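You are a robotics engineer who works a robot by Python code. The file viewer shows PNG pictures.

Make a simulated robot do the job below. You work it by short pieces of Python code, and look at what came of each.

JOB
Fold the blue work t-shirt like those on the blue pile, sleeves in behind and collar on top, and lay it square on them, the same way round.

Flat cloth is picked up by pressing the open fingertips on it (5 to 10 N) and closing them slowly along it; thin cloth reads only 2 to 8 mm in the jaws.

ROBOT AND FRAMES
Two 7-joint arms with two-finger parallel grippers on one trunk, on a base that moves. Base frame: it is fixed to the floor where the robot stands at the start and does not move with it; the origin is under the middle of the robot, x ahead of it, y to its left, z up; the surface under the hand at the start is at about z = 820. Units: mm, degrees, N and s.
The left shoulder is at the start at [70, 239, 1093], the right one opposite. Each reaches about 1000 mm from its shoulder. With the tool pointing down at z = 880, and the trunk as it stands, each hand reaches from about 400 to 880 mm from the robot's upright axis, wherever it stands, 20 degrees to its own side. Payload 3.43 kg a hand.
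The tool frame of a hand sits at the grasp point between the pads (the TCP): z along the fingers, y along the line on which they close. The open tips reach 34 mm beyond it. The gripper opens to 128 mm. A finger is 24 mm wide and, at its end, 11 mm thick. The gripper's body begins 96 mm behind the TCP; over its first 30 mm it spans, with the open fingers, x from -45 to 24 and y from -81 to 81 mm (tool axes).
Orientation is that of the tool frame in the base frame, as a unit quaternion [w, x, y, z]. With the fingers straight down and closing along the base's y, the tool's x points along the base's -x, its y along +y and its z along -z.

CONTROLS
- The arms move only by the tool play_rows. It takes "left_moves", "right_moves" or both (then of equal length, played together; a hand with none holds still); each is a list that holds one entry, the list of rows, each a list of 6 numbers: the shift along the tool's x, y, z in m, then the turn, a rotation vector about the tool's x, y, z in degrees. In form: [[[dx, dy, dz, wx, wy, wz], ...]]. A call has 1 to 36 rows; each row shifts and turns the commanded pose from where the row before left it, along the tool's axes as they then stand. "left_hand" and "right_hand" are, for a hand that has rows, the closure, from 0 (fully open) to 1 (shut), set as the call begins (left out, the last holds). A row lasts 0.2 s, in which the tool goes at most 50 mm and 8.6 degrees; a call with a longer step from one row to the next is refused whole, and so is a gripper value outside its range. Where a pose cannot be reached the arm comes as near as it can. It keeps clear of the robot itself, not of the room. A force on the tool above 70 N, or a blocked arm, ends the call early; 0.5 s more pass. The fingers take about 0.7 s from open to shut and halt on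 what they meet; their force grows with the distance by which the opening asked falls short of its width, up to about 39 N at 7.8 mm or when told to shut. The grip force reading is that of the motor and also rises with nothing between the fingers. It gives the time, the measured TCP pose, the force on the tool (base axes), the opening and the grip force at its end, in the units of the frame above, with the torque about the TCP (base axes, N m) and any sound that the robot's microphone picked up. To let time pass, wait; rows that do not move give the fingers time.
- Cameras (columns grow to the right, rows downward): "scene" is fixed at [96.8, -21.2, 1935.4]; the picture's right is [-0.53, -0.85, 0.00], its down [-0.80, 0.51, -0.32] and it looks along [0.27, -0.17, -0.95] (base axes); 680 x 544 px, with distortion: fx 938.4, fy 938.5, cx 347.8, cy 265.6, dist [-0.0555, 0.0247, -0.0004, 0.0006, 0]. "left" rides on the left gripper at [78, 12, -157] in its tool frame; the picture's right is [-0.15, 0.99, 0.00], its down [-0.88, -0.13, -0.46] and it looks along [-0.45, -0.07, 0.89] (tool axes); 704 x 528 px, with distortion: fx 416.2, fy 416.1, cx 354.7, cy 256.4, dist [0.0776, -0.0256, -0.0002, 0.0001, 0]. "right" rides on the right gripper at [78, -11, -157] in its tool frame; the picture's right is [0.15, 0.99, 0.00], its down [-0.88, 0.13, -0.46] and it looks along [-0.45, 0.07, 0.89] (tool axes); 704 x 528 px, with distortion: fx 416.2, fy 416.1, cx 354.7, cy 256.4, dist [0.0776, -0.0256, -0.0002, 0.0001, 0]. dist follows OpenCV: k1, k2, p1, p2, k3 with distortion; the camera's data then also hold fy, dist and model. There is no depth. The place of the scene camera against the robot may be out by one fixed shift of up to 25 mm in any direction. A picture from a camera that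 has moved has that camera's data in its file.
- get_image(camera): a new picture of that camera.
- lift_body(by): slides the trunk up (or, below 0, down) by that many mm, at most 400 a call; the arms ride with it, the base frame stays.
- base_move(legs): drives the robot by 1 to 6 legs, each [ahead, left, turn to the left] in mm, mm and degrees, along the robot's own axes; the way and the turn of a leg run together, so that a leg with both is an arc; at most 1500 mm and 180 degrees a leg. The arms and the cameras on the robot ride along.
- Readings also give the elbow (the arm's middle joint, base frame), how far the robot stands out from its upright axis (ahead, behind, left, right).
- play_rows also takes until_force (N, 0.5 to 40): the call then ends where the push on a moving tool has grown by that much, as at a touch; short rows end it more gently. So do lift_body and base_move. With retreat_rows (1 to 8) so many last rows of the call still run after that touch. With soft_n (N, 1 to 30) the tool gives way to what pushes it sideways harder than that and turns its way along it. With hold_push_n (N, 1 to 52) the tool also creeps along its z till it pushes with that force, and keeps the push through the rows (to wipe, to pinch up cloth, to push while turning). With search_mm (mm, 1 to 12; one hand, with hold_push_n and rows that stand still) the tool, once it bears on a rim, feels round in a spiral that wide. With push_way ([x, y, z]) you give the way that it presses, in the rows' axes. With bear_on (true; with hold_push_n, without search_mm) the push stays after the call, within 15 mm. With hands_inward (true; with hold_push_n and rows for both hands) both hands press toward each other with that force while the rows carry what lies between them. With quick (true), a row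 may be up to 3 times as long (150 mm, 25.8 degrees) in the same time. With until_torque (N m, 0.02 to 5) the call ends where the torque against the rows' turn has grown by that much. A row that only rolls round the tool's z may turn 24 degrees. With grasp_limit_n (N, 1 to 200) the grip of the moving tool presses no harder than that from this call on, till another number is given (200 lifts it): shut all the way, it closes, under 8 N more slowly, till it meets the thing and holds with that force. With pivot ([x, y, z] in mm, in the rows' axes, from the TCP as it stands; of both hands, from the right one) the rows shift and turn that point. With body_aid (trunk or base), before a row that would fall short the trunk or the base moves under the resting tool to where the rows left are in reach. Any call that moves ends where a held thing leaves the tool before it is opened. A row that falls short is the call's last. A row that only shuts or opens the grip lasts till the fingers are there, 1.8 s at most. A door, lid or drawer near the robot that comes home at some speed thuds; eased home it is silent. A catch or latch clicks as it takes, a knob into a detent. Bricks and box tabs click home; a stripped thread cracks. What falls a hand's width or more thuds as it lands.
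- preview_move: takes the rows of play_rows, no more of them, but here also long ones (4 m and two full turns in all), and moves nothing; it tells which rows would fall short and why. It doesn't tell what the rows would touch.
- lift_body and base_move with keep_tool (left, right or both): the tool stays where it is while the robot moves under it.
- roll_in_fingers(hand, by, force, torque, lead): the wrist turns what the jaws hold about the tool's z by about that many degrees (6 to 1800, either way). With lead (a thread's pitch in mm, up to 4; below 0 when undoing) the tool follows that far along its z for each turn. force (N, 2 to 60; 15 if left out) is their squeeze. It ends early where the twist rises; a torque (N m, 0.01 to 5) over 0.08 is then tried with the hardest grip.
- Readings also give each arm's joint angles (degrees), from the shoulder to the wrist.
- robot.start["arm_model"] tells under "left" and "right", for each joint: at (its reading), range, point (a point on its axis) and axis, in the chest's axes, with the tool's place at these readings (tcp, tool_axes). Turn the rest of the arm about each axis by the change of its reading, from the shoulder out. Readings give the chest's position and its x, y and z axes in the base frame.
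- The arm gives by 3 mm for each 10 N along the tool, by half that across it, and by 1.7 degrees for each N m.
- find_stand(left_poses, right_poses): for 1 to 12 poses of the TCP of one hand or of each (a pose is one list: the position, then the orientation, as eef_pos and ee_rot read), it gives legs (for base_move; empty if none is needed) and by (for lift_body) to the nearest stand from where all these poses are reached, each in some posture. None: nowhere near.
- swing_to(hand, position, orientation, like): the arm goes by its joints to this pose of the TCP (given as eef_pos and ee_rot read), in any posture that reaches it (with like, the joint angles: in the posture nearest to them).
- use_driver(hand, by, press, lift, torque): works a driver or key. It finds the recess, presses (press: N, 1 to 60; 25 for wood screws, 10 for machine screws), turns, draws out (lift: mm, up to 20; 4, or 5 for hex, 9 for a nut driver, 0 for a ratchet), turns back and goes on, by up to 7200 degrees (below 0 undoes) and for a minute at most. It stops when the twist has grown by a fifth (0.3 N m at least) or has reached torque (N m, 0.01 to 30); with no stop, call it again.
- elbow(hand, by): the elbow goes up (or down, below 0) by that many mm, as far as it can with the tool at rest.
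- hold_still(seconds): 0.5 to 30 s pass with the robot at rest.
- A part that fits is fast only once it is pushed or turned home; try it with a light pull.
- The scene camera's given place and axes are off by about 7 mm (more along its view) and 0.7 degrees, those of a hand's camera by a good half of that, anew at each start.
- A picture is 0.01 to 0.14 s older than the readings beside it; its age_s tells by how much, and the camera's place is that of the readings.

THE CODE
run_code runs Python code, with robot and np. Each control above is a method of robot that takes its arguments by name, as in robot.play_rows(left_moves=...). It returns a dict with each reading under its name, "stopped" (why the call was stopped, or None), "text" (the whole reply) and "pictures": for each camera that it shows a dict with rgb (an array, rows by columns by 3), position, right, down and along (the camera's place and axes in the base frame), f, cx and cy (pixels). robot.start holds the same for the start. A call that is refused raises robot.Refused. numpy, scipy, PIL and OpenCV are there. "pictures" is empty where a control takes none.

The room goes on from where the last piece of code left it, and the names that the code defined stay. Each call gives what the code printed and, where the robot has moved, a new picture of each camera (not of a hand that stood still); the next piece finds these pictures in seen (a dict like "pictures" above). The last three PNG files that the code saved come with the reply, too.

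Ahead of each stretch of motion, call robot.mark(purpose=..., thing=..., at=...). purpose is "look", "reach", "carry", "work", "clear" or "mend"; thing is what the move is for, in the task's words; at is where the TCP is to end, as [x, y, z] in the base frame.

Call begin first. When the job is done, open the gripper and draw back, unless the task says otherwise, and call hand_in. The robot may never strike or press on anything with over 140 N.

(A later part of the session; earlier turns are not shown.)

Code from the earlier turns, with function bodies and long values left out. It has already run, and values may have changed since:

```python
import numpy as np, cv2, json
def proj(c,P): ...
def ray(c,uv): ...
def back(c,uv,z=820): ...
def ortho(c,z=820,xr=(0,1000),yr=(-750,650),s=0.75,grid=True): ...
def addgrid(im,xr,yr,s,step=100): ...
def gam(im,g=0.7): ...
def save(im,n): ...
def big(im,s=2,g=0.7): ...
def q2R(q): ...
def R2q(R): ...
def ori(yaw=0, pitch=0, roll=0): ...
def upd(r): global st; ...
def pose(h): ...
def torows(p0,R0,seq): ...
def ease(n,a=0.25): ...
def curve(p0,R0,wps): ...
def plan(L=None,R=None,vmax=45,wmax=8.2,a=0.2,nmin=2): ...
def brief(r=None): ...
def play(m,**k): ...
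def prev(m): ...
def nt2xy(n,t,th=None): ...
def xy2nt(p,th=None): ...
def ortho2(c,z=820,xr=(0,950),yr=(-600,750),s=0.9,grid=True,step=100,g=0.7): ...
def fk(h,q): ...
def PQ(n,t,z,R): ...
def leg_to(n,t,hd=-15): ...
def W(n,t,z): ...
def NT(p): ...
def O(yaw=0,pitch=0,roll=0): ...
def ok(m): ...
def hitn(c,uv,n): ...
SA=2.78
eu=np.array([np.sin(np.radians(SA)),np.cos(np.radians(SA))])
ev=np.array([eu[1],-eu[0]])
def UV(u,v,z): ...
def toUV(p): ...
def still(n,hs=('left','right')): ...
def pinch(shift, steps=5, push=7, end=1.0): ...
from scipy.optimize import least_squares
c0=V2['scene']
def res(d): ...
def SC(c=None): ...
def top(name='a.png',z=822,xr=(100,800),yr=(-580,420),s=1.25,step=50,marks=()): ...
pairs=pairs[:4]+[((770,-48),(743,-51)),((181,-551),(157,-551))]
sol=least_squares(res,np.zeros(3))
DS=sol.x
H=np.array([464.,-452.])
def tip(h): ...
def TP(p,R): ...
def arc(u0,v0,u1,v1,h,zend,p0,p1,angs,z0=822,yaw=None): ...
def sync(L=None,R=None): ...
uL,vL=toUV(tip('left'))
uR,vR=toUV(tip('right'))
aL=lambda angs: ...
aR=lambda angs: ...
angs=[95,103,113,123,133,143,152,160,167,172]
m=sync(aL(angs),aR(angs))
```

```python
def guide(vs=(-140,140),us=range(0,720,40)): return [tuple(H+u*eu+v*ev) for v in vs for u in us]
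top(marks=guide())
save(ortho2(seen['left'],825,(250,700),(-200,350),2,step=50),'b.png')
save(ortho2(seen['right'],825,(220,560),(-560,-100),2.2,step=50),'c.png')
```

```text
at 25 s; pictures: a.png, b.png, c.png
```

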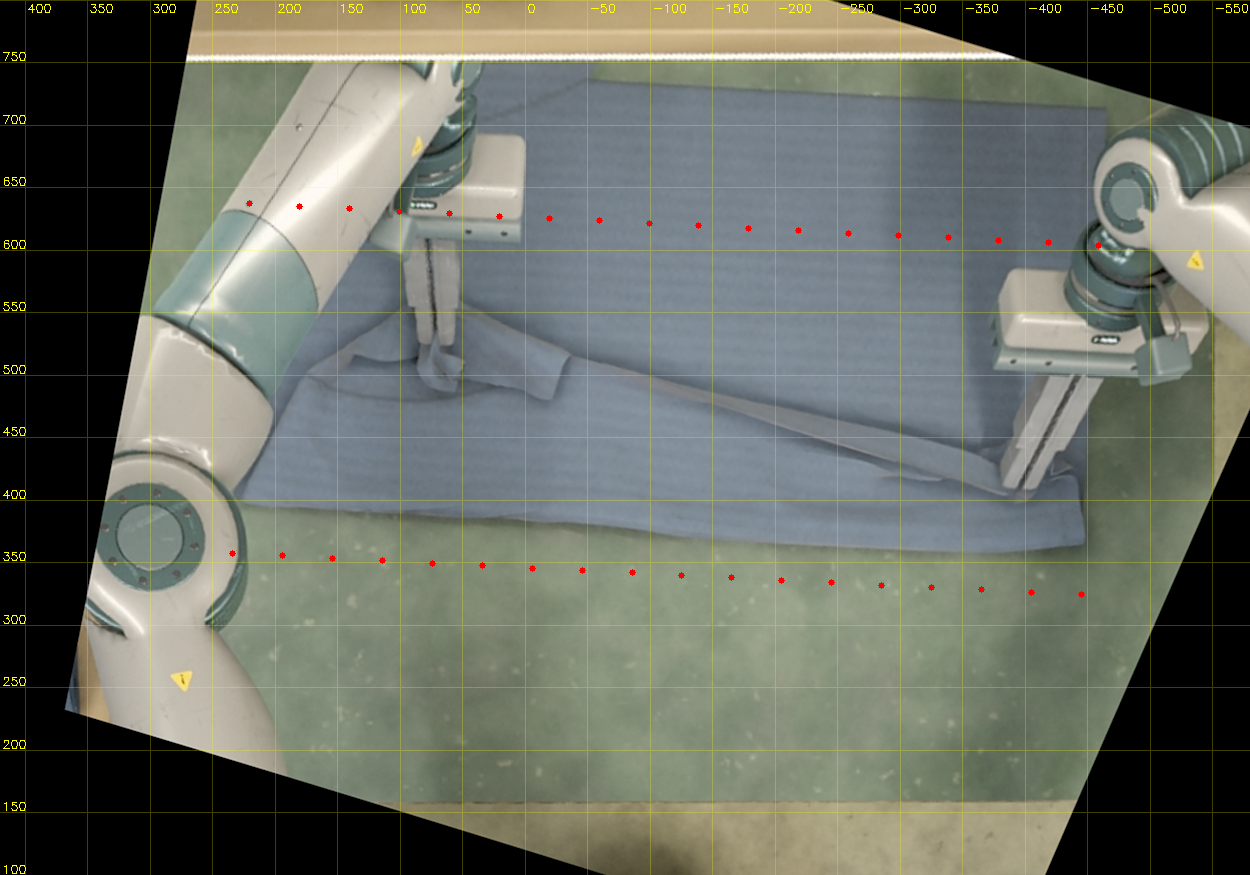

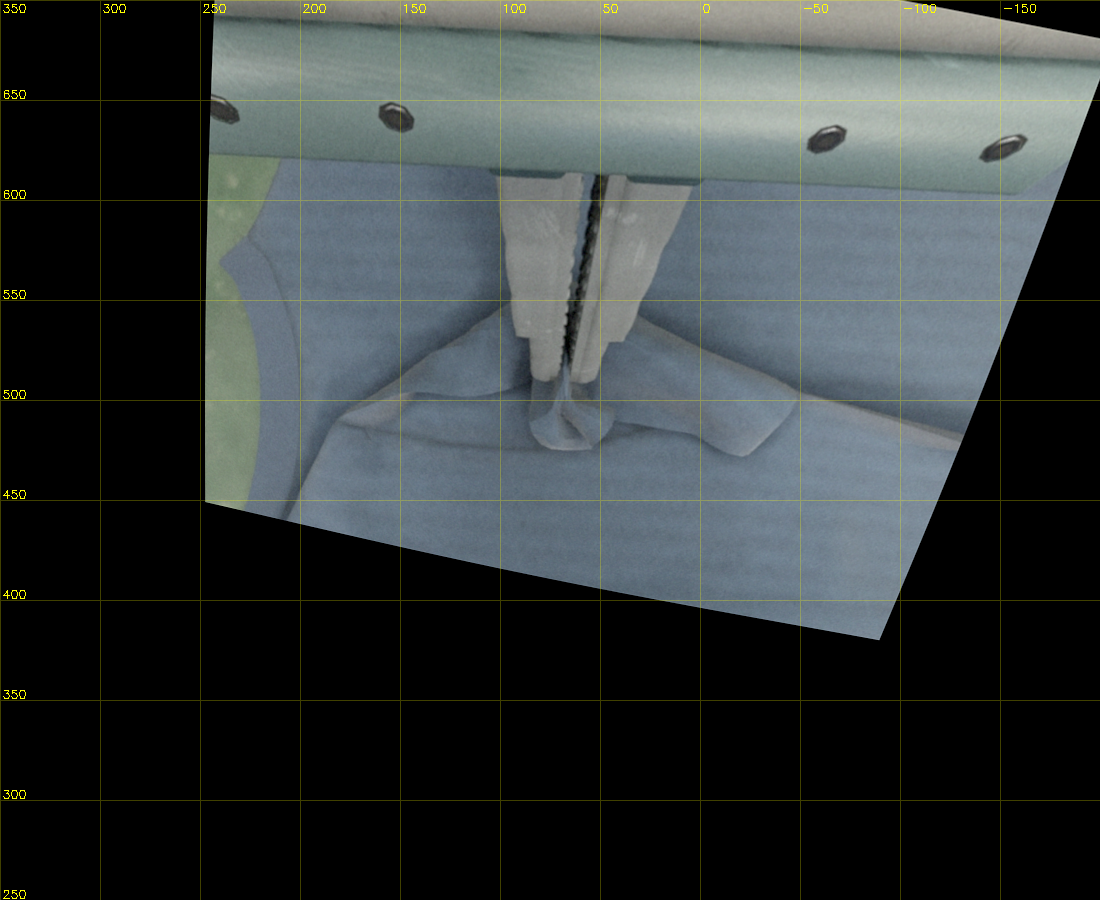

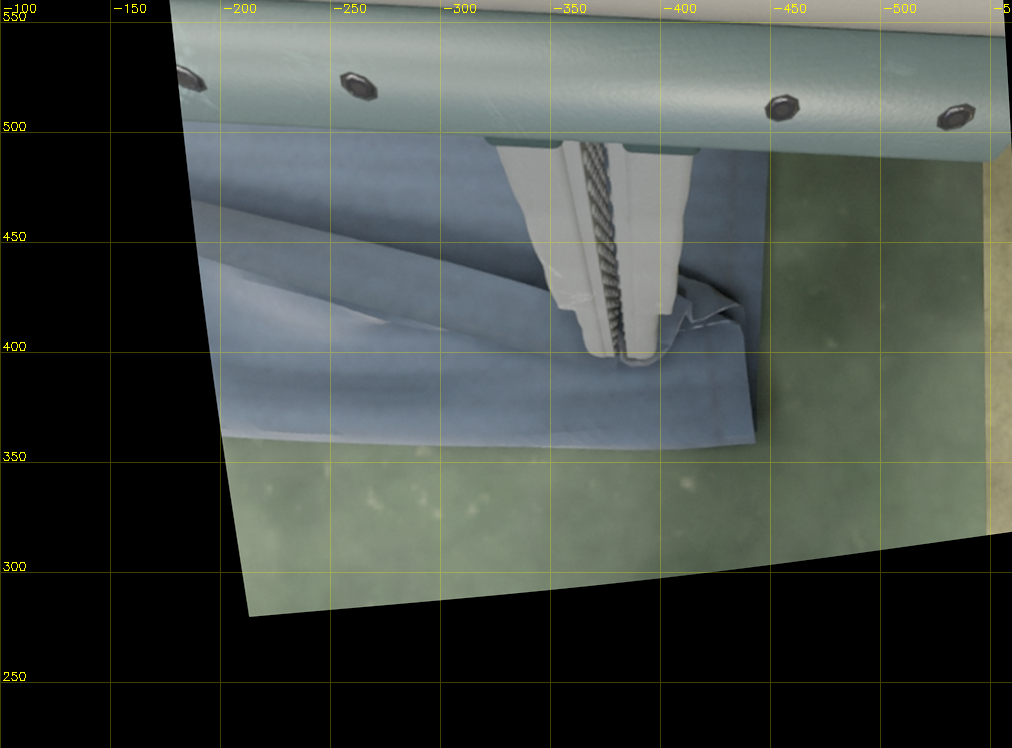

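```python
print(toUV(tip('left')),tip('left')[2],toUV(tip('right')),tip('right')[2])
L=[TP(UV(uL,-10,885),O(-SA,-18)),TP(UV(uL,-32,872),O(-SA,-22)),TP(UV(uL,-36,846),O(-SA,-25))]
R=[TP(UV(uR,-85,862),O(-SA,-30)),TP(UV(uR,-106,858),O(-SA,-36)),TP(UV(uR,-110,846),O(-SA,-40))]
m=plan(L,R,vmax=14,wmax=3)
if ok(m):
    robot.mark(purpose='work',thing='set the near fold of the blue work t-shirt on its line',at=list(map(float,L[-1][0])))
    r=play(m);brief(r)
```

```text
[520.66428393  29.33370732] 857.1622980082487 [ 62.05408707 -55.93371441] 845.1511081421095
10 rows; every row is in reach
stopped: None
left [470.2 -52.1 877. ] [-0.214  0.151  0.965  0.03 ] F [-1.5, 0.5, -0.4] open 3.5 grip 38.8 elb [321.0, 159.0, 1124.0] J [95.2, 21.3, -101.9, 57.7, -66.8, 104.6, -146.4]
right [ 266.3 -470.8  872.5] [-0.338  0.146  0.928  0.054] F [0.1, 1.3, 0.5] open 3.8 grip 38.5 elb [91.0, -597.0, 1153.0] J [101.1, 29.3, -119.1, 69.7, -48.1, 103.8, -143.1]
t 27.9 base [-233.5, -68.1, -15.0] chest [-231.5, -72.1, 1093.5]
at 28 s; pictures: scene, right, left
```

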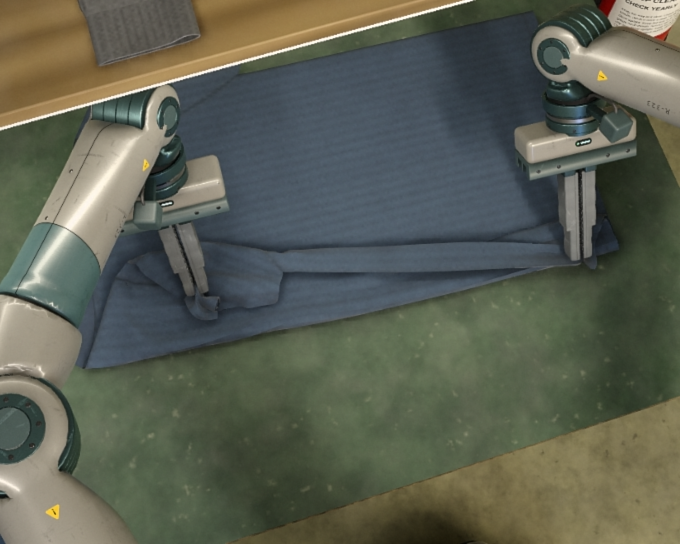

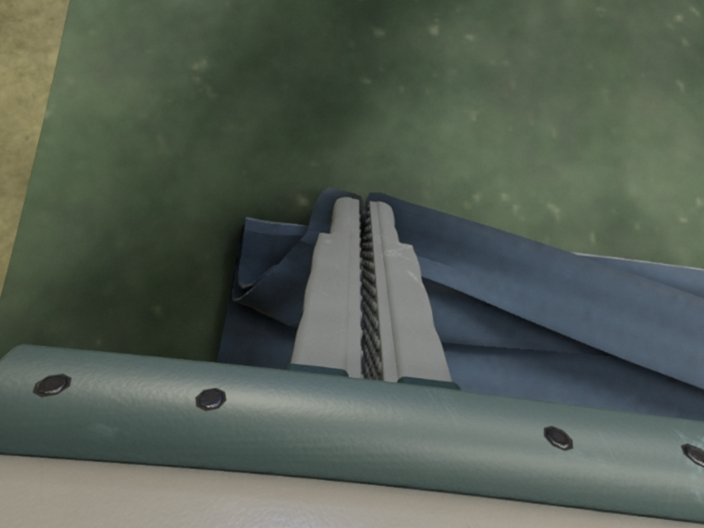

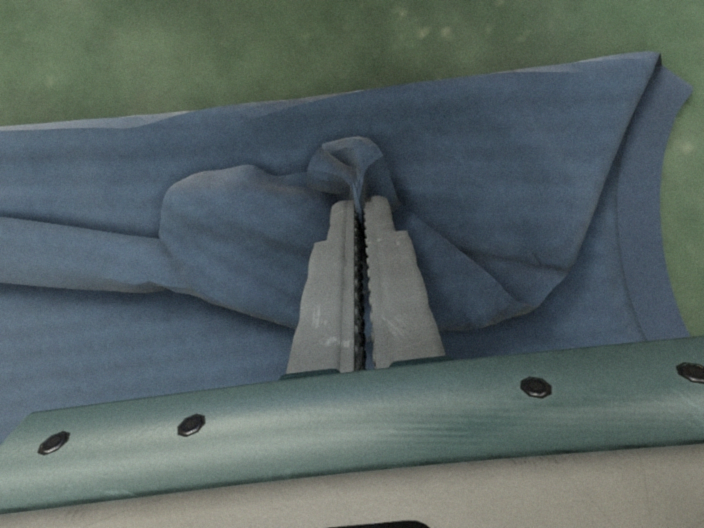

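```python
top(marks=guide())
```

```text
at 28 s; pictures: a.png
```

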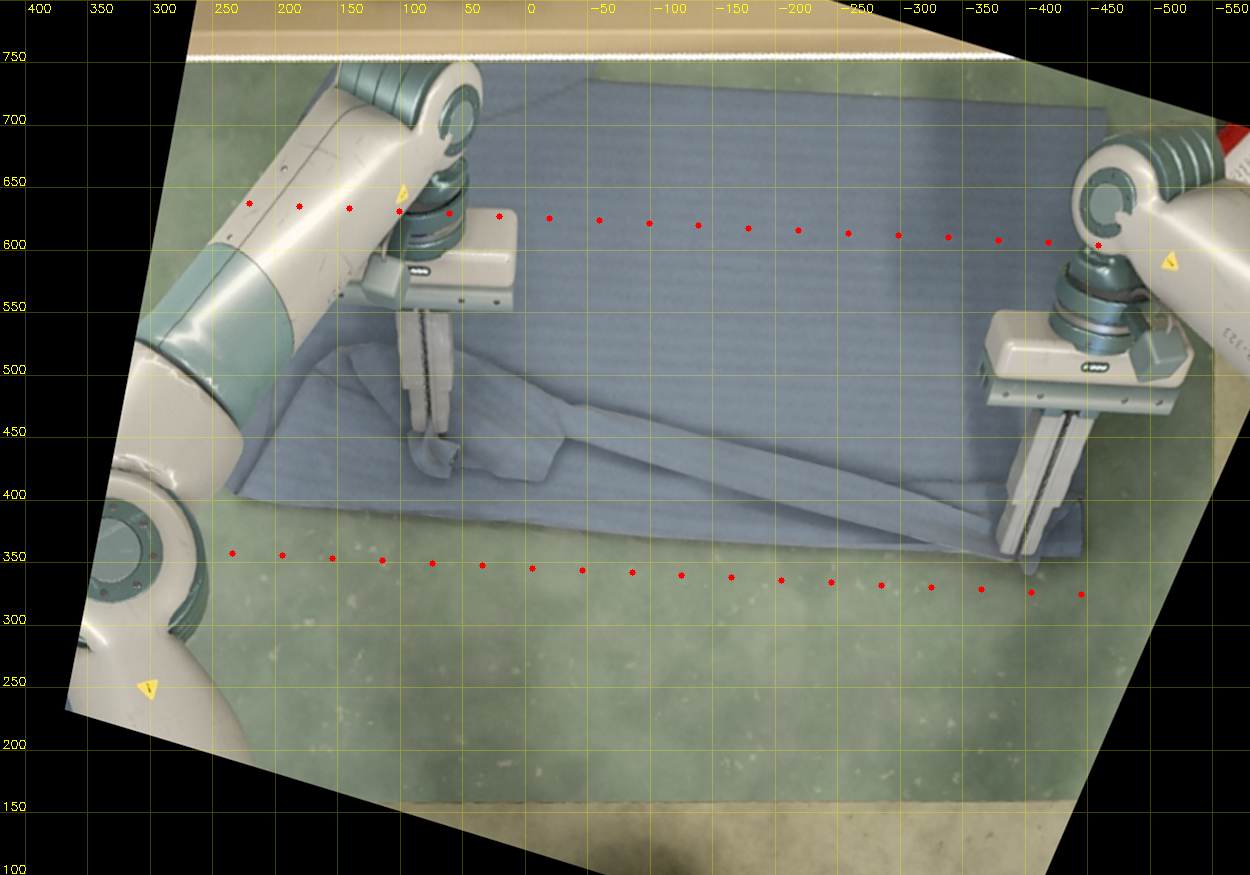

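```python
L=[TP(UV(uL,-90,915),O(-SA,-18)),TP(UV(uL,-190,935),O(-SA,-10)),TP(UV(uL,-290,898),O(-SA,-3))]
R=[TP(UV(uR,-140,872),O(-SA,-30)),TP(UV(uR,-180,876),O(-SA,-18)),TP(UV(uR,-214,860),O(-SA,-8))]
m=plan(L,R,vmax=28,wmax=4)
if ok(m):
    robot.mark(purpose='mend',thing='open the near fold of the blue work t-shirt, which lay too far in',at=list(map(float,L[-1][0])))
    r=play(m);brief(r)
```

```text
14 rows; every row is in reach
stopped: None
left [215.7  29.  932.7] [-0.028  0.155  0.987  0.003] F [-0.3, -1.0, -0.8] open 3.5 grip 39.1 elb [249.0, 363.0, 1189.0] J [109.4, 49.5, -98.6, 135.6, -73.8, 85.9, -98.5]
right [ 151.2 -433.   893.1] [-0.072  0.152  0.986  0.009] F [0.7, 1.0, 0.0] open 3.8 grip 38.7 elb [-39.0, -681.0, 1224.0] J [118.3, 47.8, -121.1, 123.0, -71.1, 75.5, -111.3]
t 31.2 base [-233.5, -68.2, -15.0] chest [-233.2, -71.5, 1092.6]
at 31 s; pictures: scene, right, left
```

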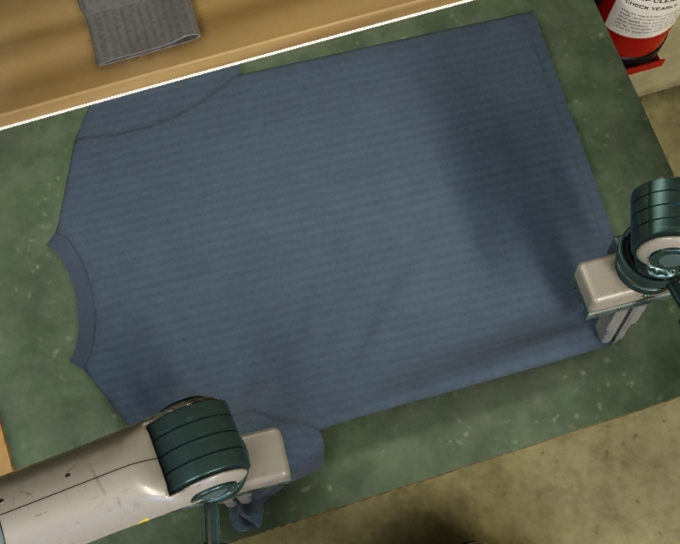

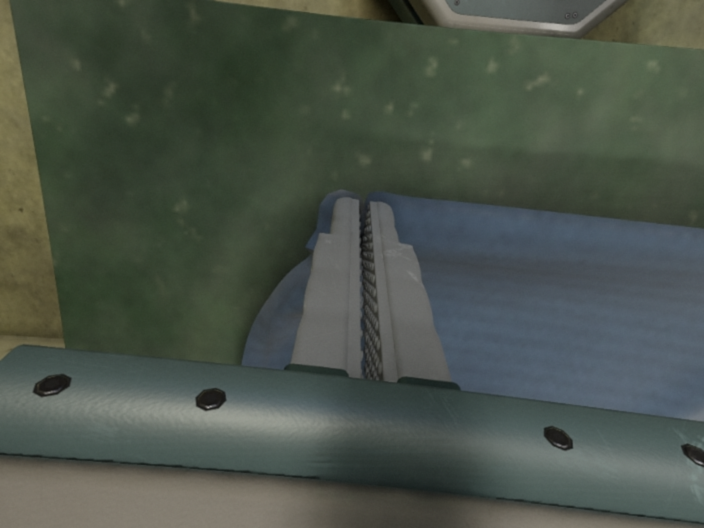

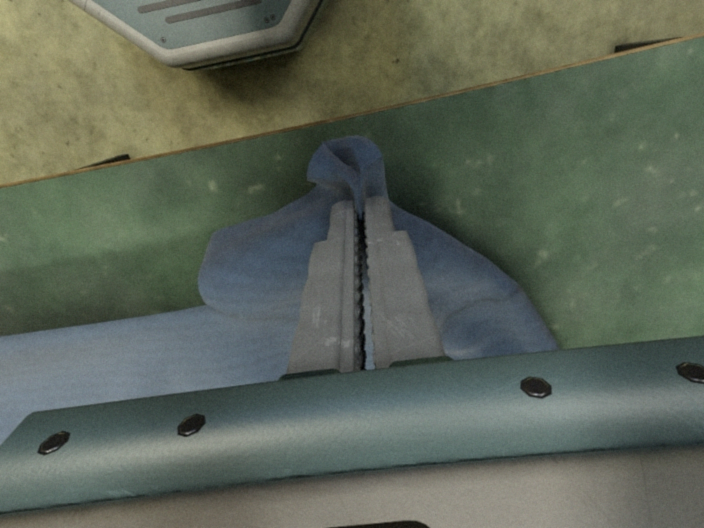

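```python
top(marks=guide())
```

```text
at 31 s; pictures: a.png
```

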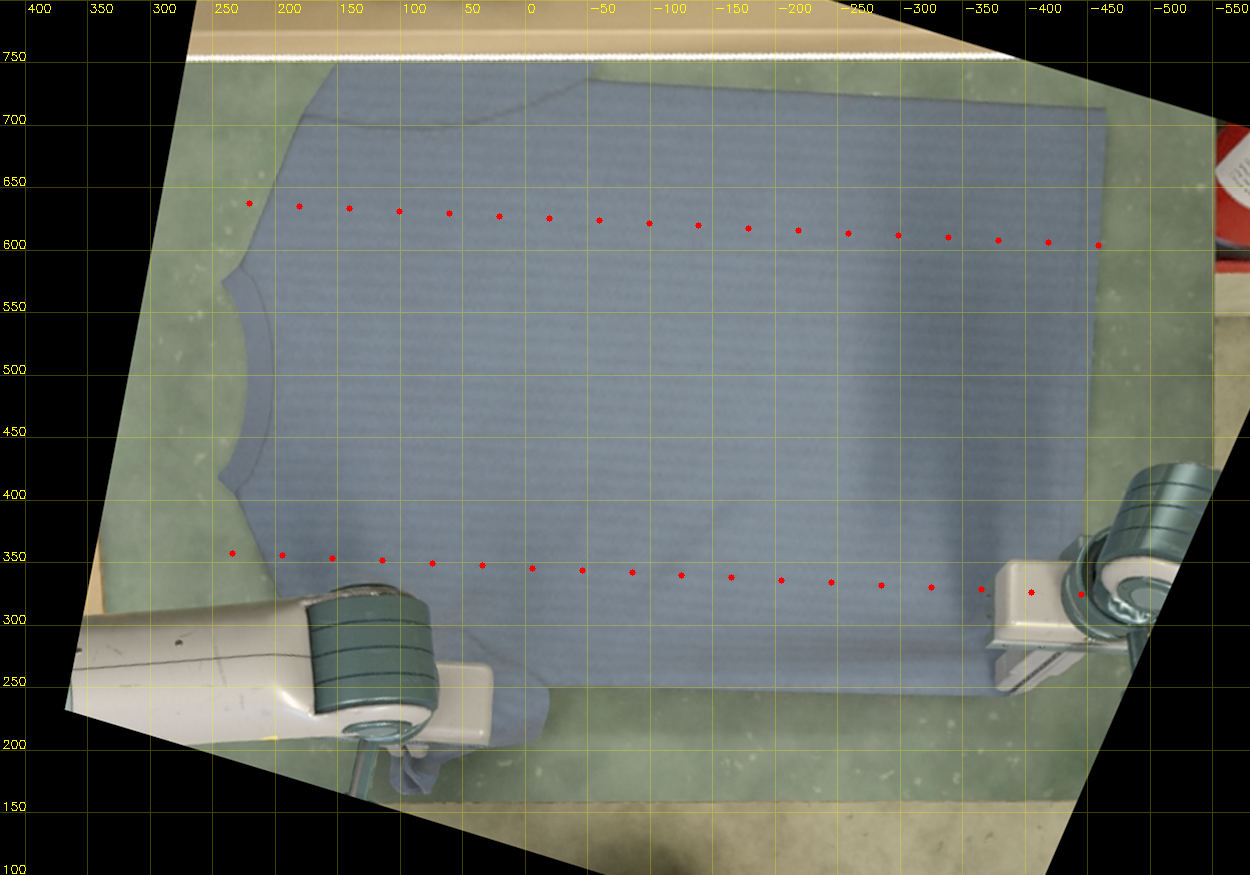

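```python
def AP(u,v,h,pitch,off=(-32,0,24),yaw=None):
    R=O(-SA if yaw is None else yaw,pitch);return (UV(u,v,822+h)-R.apply(off),R)
def pol(r,a,c=-140,sg=1): return c-sg*r*np.cos(np.radians(a)),r*np.sin(np.radians(a))
L=[AP(uL,*pol(r,a),p) for r,a,p in[(134,62,-9),(126,90,-16),(126,120,-23),(126,150,-30),(127,171,-33)]]
R=[AP(uR,*pol(r,a),p) for r,a,p in[(54,68,-17),(50,92,-26),(50,120,-35),(51,148,-44),(52,170,-50)]]
m=plan(L,R,vmax=24,wmax=4)
if ok(m):
    robot.mark(purpose='work',thing='fold the near side and sleeve of the blue work t-shirt in',at=list(map(float,L[-1][0])))
    r=play(m);brief(r);print(toUV(tip('left')),tip('left')[2],toUV(tip('right')),tip('right')[2])
```

```text
17 rows; every row is in reach
stopped: None
left [463.9 -51.1 880.2] [-0.279  0.148  0.948  0.045] F [-1.4, 0.9, -0.7] open 3.5 grip 38.9 elb [321.0, 125.0, 1122.0] J [95.2, 16.7, -106.9, 48.3, -60.9, 110.9, -151.1]
right [ 262.8 -469.7  872.4] [-0.413  0.141  0.897  0.066] F [-0.7, 1.5, 0.7] open 3.5 grip 39.0 elb [110.0, -578.0, 1132.0] J [97.9, 25.8, -120.3, 61.3, -43.4, 112.2, -146.3]
t 35.5 base [-233.5, -68.1, -15.0] chest [-231.5, -72.2, 1093.5]
[522.04436346 -46.45974234] 851.6283149787001 [  62.05259507 -117.53897925] 850.3018625896149
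at 36 s; pictures: scene, right, left
```

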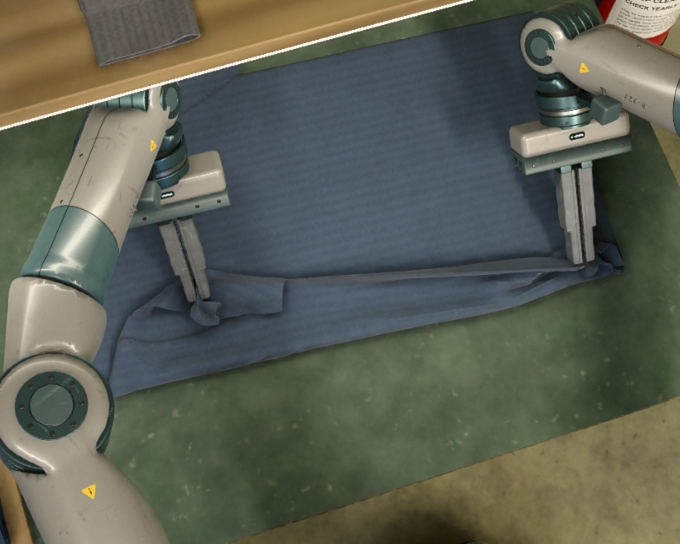

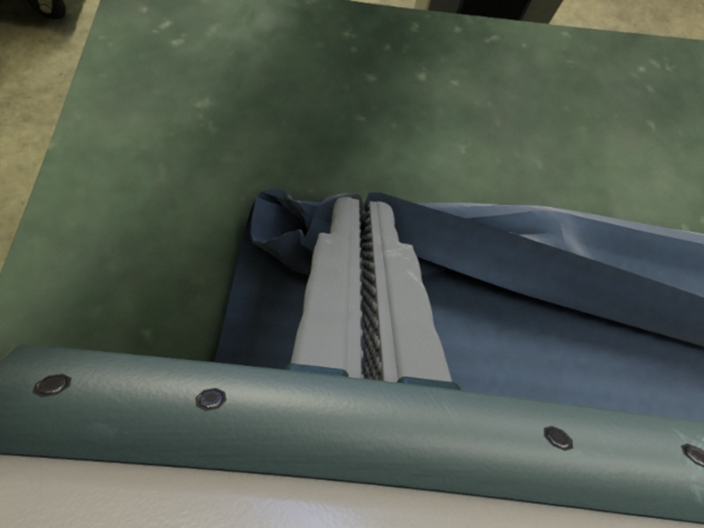

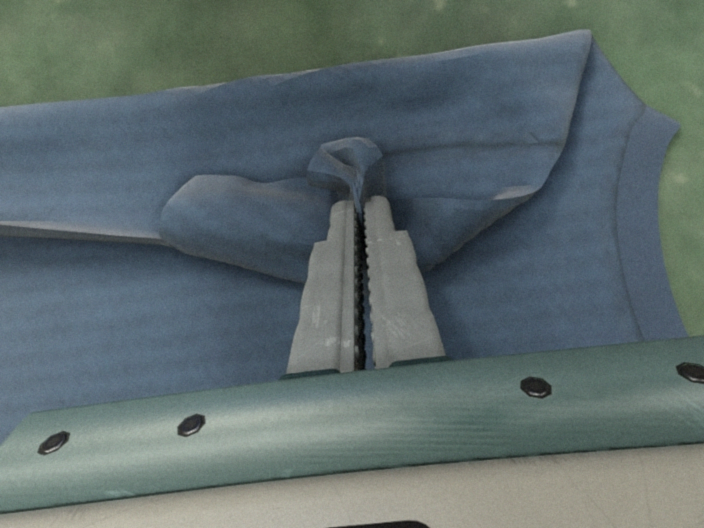

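```python
top(marks=guide())
```

```text
at 36 s; pictures: a.png
```

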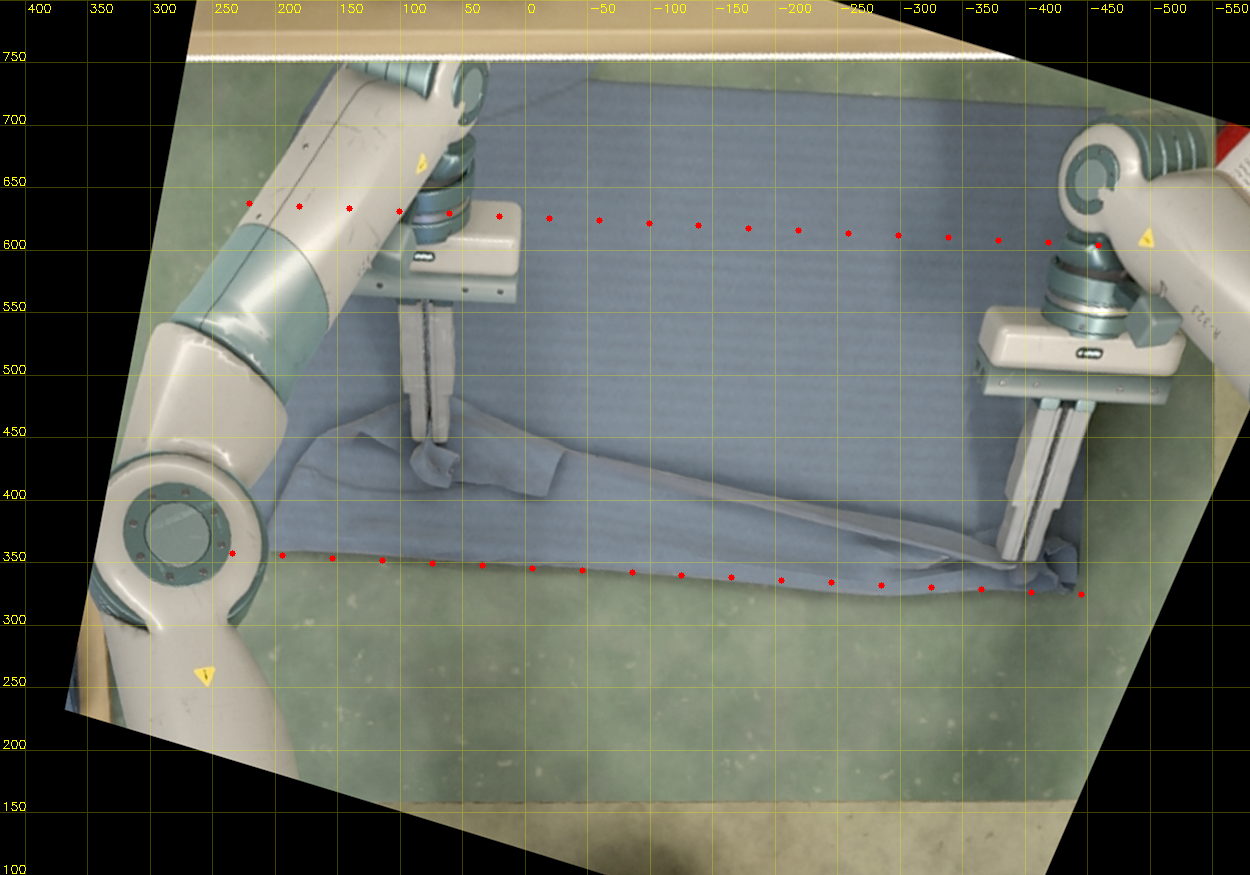

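```python
def shift(h,du=0,dv=0,dz=0):
    p,R=pose(h);return (p+UV(du,dv,dz)-UV(0,0,0),R)
m=plan([shift('left',0,2,-12)],[shift('right',0,2,-9)],vmax=6)
robot.mark(purpose='work',thing='lay down the near flap of the blue work t-shirt',at=list(map(float,shift('left',0,2,-12)[0])))
r=play(m)
r=play(still(2),left_hand=0.8,right_hand=0.8);brief(r)
```

```text
stopped: None
left [466.1 -51.9 868.1] [-0.28   0.148  0.948  0.045] F [-1.3, 0.8, -0.6] open 25.7 grip 0.1 elb [321.0, 120.0, 1114.0] J [94.1, 16.1, -107.0, 47.0, -61.5, 110.4, -152.0]
right [ 265.7 -470.6  862.9] [-0.415  0.141  0.896  0.067] F [-0.6, 0.9, 0.6] open 25.7 grip 0.0 elb [114.0, -574.0, 1124.0] J [96.7, 25.1, -120.2, 59.5, -43.9, 112.5, -147.3]
t 37.5 base [-233.5, -68.1, -15.0] chest [-231.5, -72.2, 1093.4]
at 38 s; pictures: scene, right, left
```

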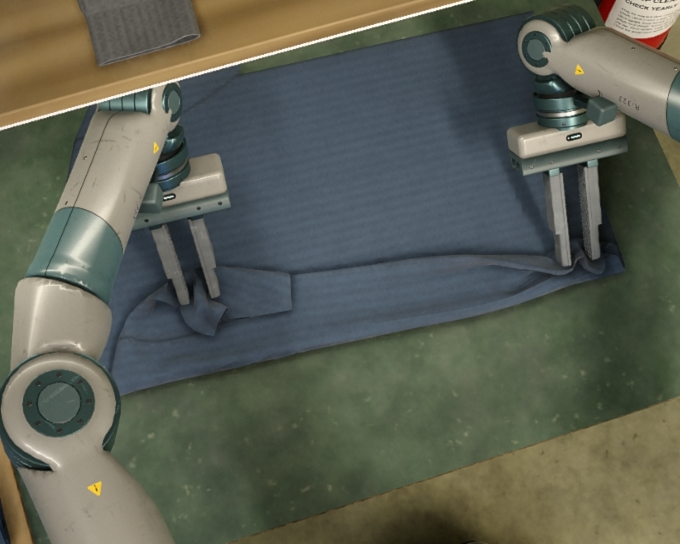

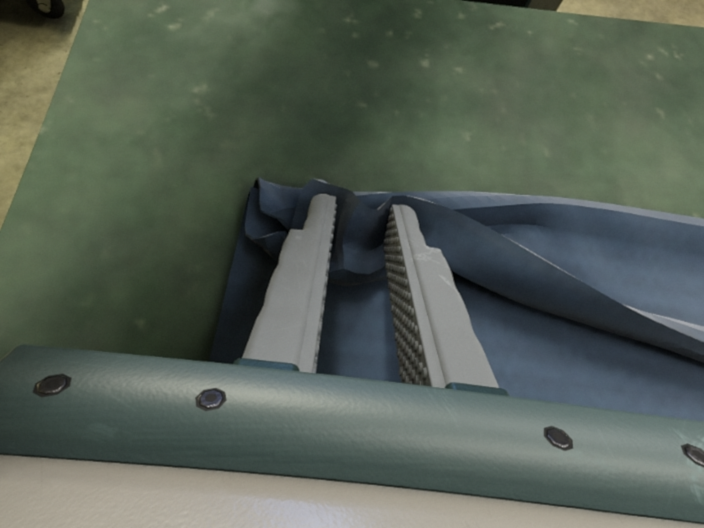

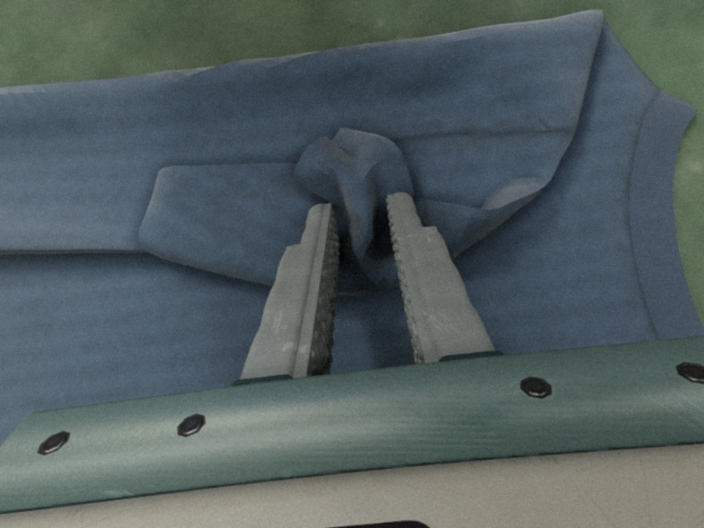

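```python
def LC(u,v,zlow,pitch): return TP(UV(u,v,zlow+12*abs(np.sin(np.radians(pitch)))),O(-SA,pitch))
L=[LC(uL,-25,829.5,-29),LC(uL,30,829,-18),LC(uL,105,829,-4)]
R=[LC(uR,-100,829,-46),LC(uR,-65,828,-37),LC(uR,-15,828,-24)]
m=plan(L,R,vmax=14,wmax=4)
if ok(m):
    robot.mark(purpose='work',thing='smooth out the near sleeve and hem flap of the blue work t-shirt',at=list(map(float,L[-1][0])))
    r=play(m,left_hand=0.68,right_hand=0.66);brief(r);print(toUV(tip('left')),tip('left')[2],toUV(tip('right')),tip('right')[2])
```

```text
12 rows; every row is in reach
stopped: None
left [592.3 -93.2 863.1] [-0.036  0.154  0.987  0.005] F [-0.4, 0.1, -0.5] open 40.5 grip 0.1 elb [317.0, 83.0, 1120.0] J [95.0, 11.2, -105.8, 34.8, -73.6, 89.3, -160.4]
right [ 348.  -496.6  864.3] [-0.208  0.152  0.966  0.031] F [-0.6, 0.2, -0.1] open 43.5 grip 0.0 elb [109.0, -574.0, 1158.0] J [101.8, 25.3, -119.3, 59.8, -55.7, 95.8, -149.2]
t 41.4 base [-233.5, -68.1, -15.0] chest [-231.5, -72.2, 1092.1]
[521.03828049 104.62233097] 829.1898993801078 [ 62.26136261 -16.33198744] 833.3058421665492
at 41 s; pictures: scene, right, left
```

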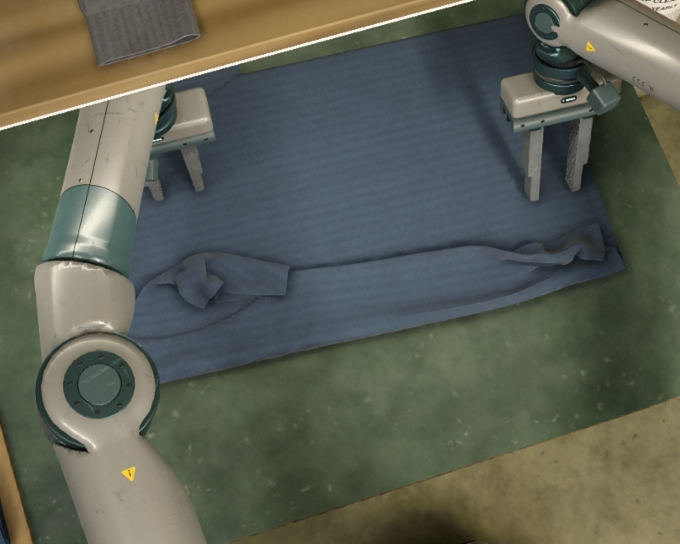

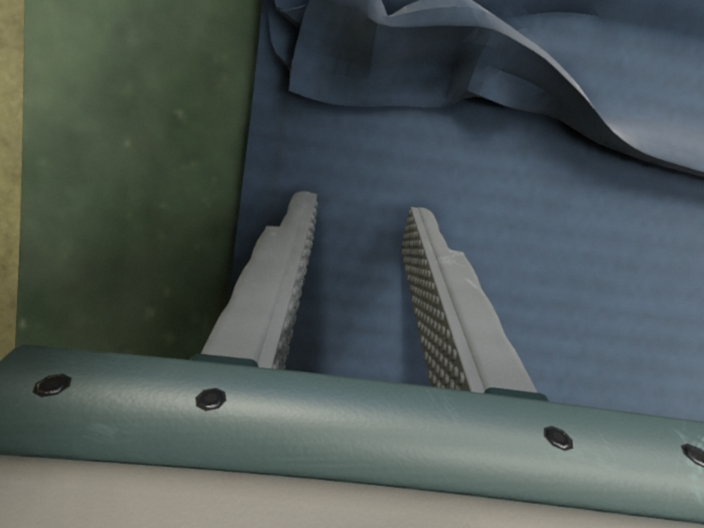

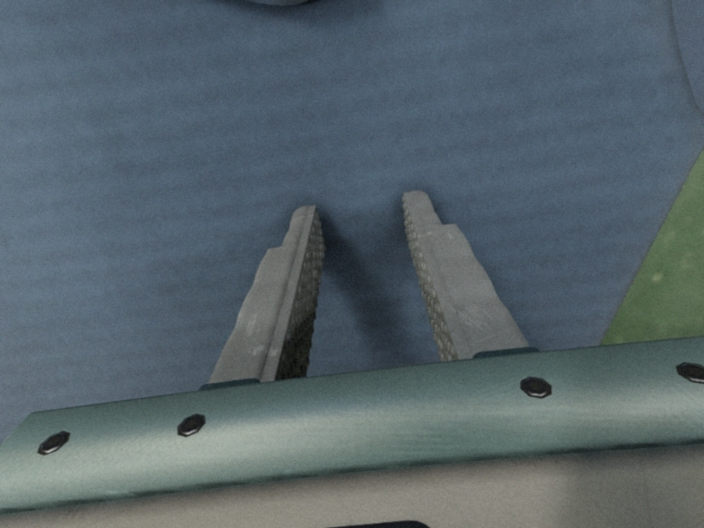

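```python
def crop(c,x0,y0,x1,y1,s=4,g=0.6): return big(c['rgb'][y0:y1,x0:x1],s,g)
top(marks=guide())
save(crop(seen['scene'],400,190,660,340,5),'b.png');save(crop(seen['scene'],110,210,350,400,5),'c.png')
```

```text
at 41 s; pictures: a.png, b.png, c.png
```

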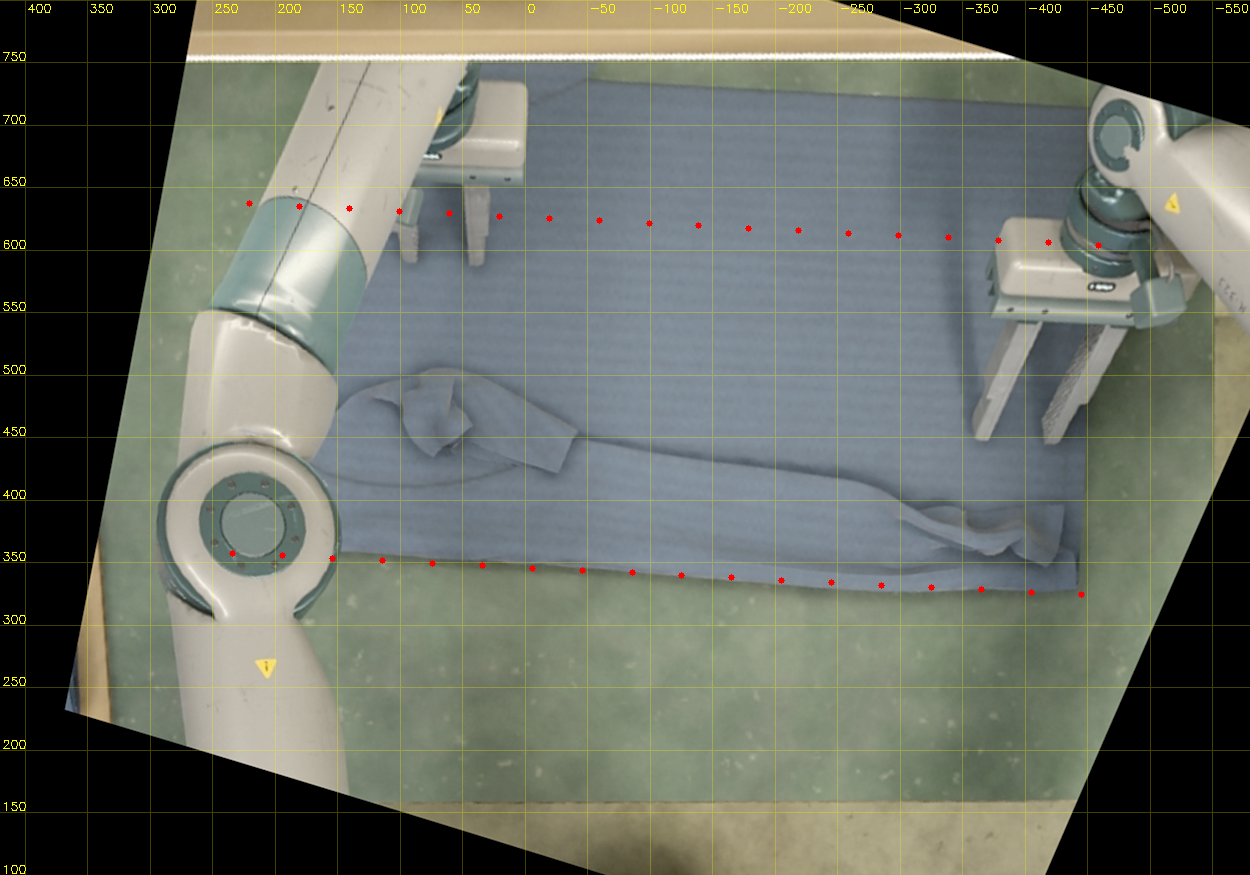

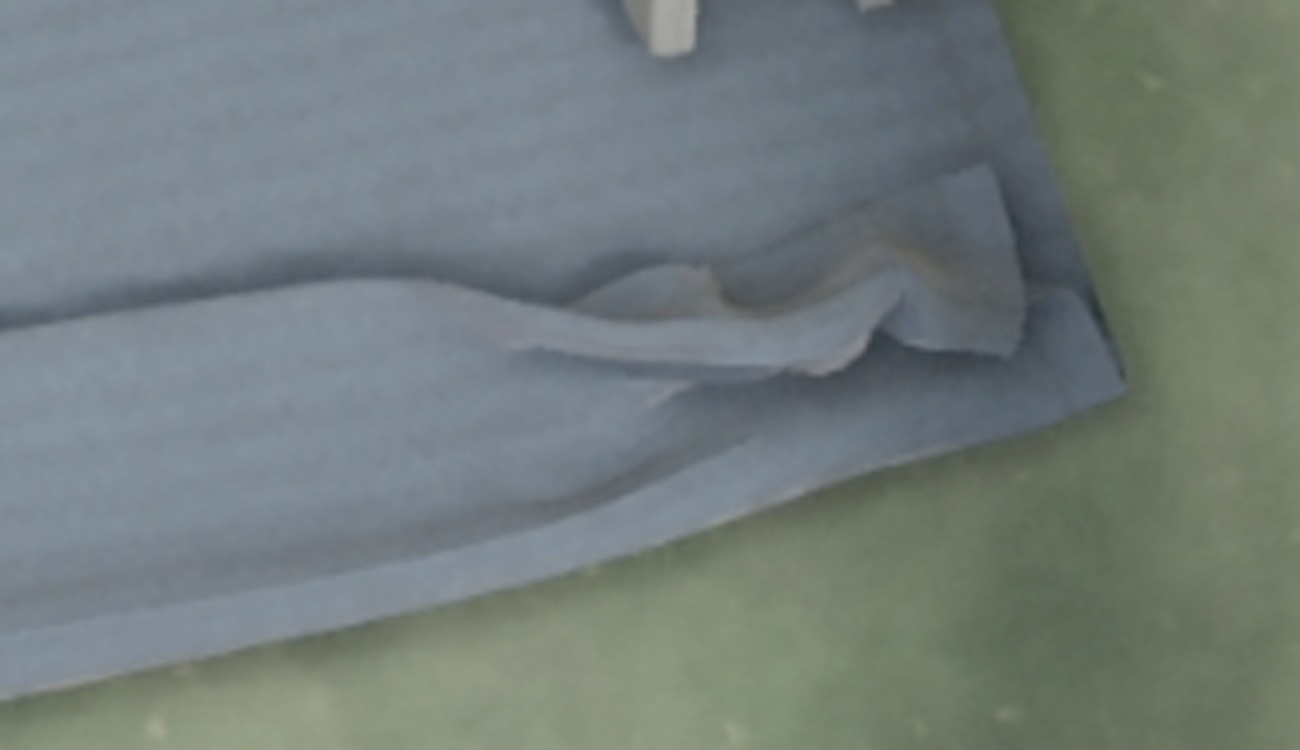

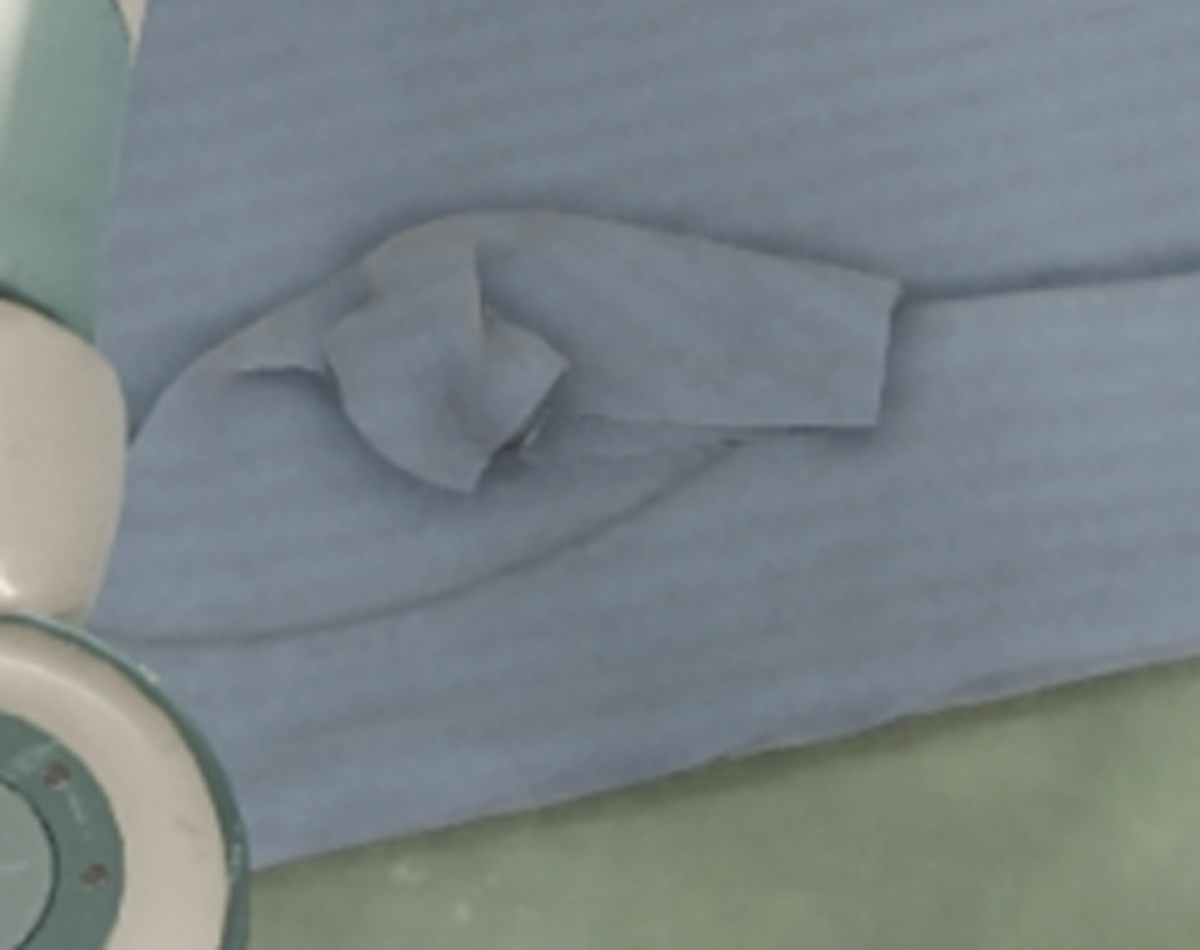

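```python
uS=525;uH=52
L=[LC(uS,70,872,0),LC(uS,-70,874,0),LC(uS,-100,850,0),LC(uS,-96,829,0)]
R=[LC(uH,-35,868,-16),LC(uH,-125,872,-3),LC(uH,-152,852,0),LC(uH,-150,833,0)]
m=plan(L,R,vmax=36,wmax=6)
if ok(m):
    robot.mark(purpose='mend',thing='doubled-back sleeve tip and hem corner of the blue work t-shirt',at=list(map(float,L[-1][0])))
    r=play(m,left_hand=0.84,right_hand=0.66);brief(r)
```

```text
9 rows; every row is in reach
stopped: None
left [400.2 -26.9 862.5] [0.001 0.155 0.988 0.002] F [-0.2, 0.0, 0.2] open 20.5 grip 0.0 elb [289.0, 286.0, 1177.0] J [105.4, 38.2, -111.3, 103.4, -81.1, 76.1, -120.8]
right [ 204.7 -461.4  866. ] [0.    0.155 0.988 0.001] F [0.5, -0.2, 0.2] open 43.5 grip 0.0 elb [-31.0, -678.0, 1220.0] J [117.2, 46.9, -125.1, 118.5, -80.3, 68.8, -113.0]
t 44.4 base [-233.5, -68.1, -15.0] chest [-232.8, -71.8, 1093.6]
at 44 s; pictures: scene, right, left
```

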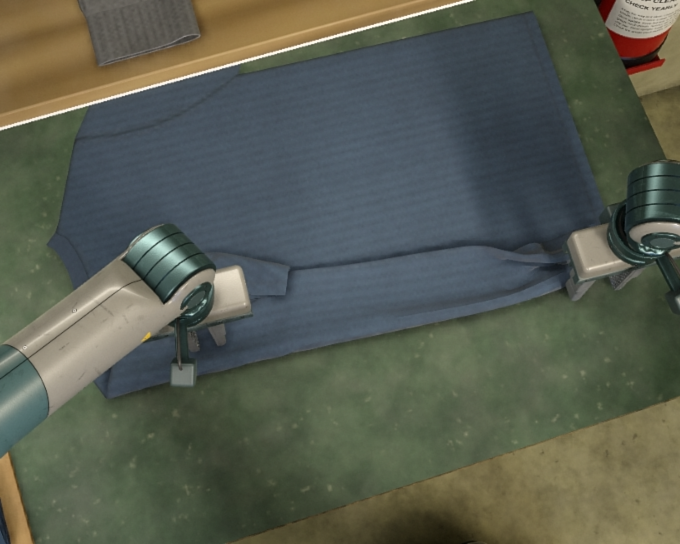

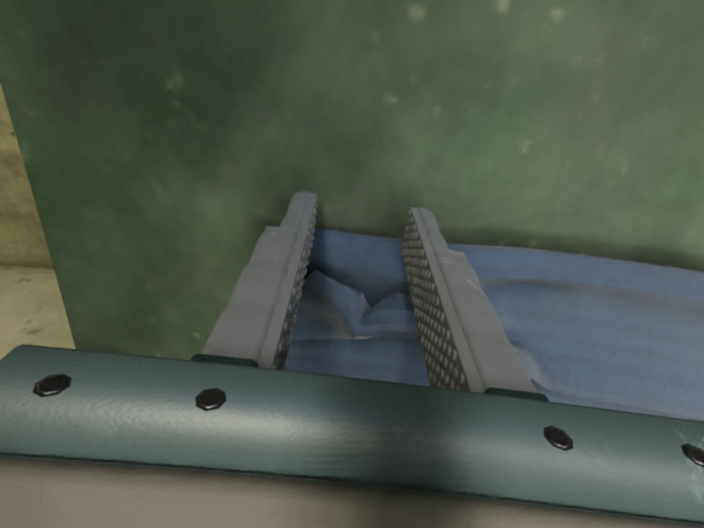

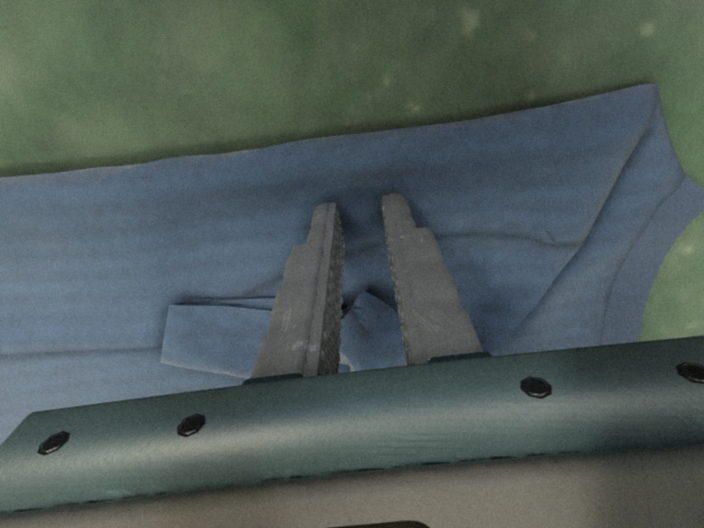

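```python
L=[LC(uS,-60,829,0),LC(uS,30,829.5,0),LC(uS,110,829,0)]
R=[LC(uH+5,-120,832,0),LC(uH+5,-70,829,0),LC(uH+3,-10,829,0)]
m=plan(L,R,vmax=16,wmax=6)
if ok(m):
    robot.mark(purpose='work',thing='smooth out the near sleeve and hem flap of the blue work t-shirt',at=list(map(float,L[-1][0])))
    r=play(m);brief(r)
```

```text
15 rows; every row is in reach
stopped: None
left [597.2 -91.  863.6] [0.001 0.155 0.988 0.   ] F [-0.8, -0.6, -0.5] open 20.5 grip 0.1 elb [319.0, 110.0, 1130.0] J [96.2, 14.8, -106.8, 43.0, -74.9, 83.8, -156.2]
right [ 338.1 -500.9  863.4] [0.002 0.154 0.988 0.   ] F [-0.8, 0.5, 0.7] open 43.5 grip 0.0 elb [39.0, -635.0, 1202.0] J [110.4, 36.9, -122.1, 89.9, -73.3, 70.9, -131.6]
t 47.9 base [-233.5, -68.1, -15.0] chest [-231.9, -72.3, 1093.1]
at 48 s; pictures: scene, right, left
```

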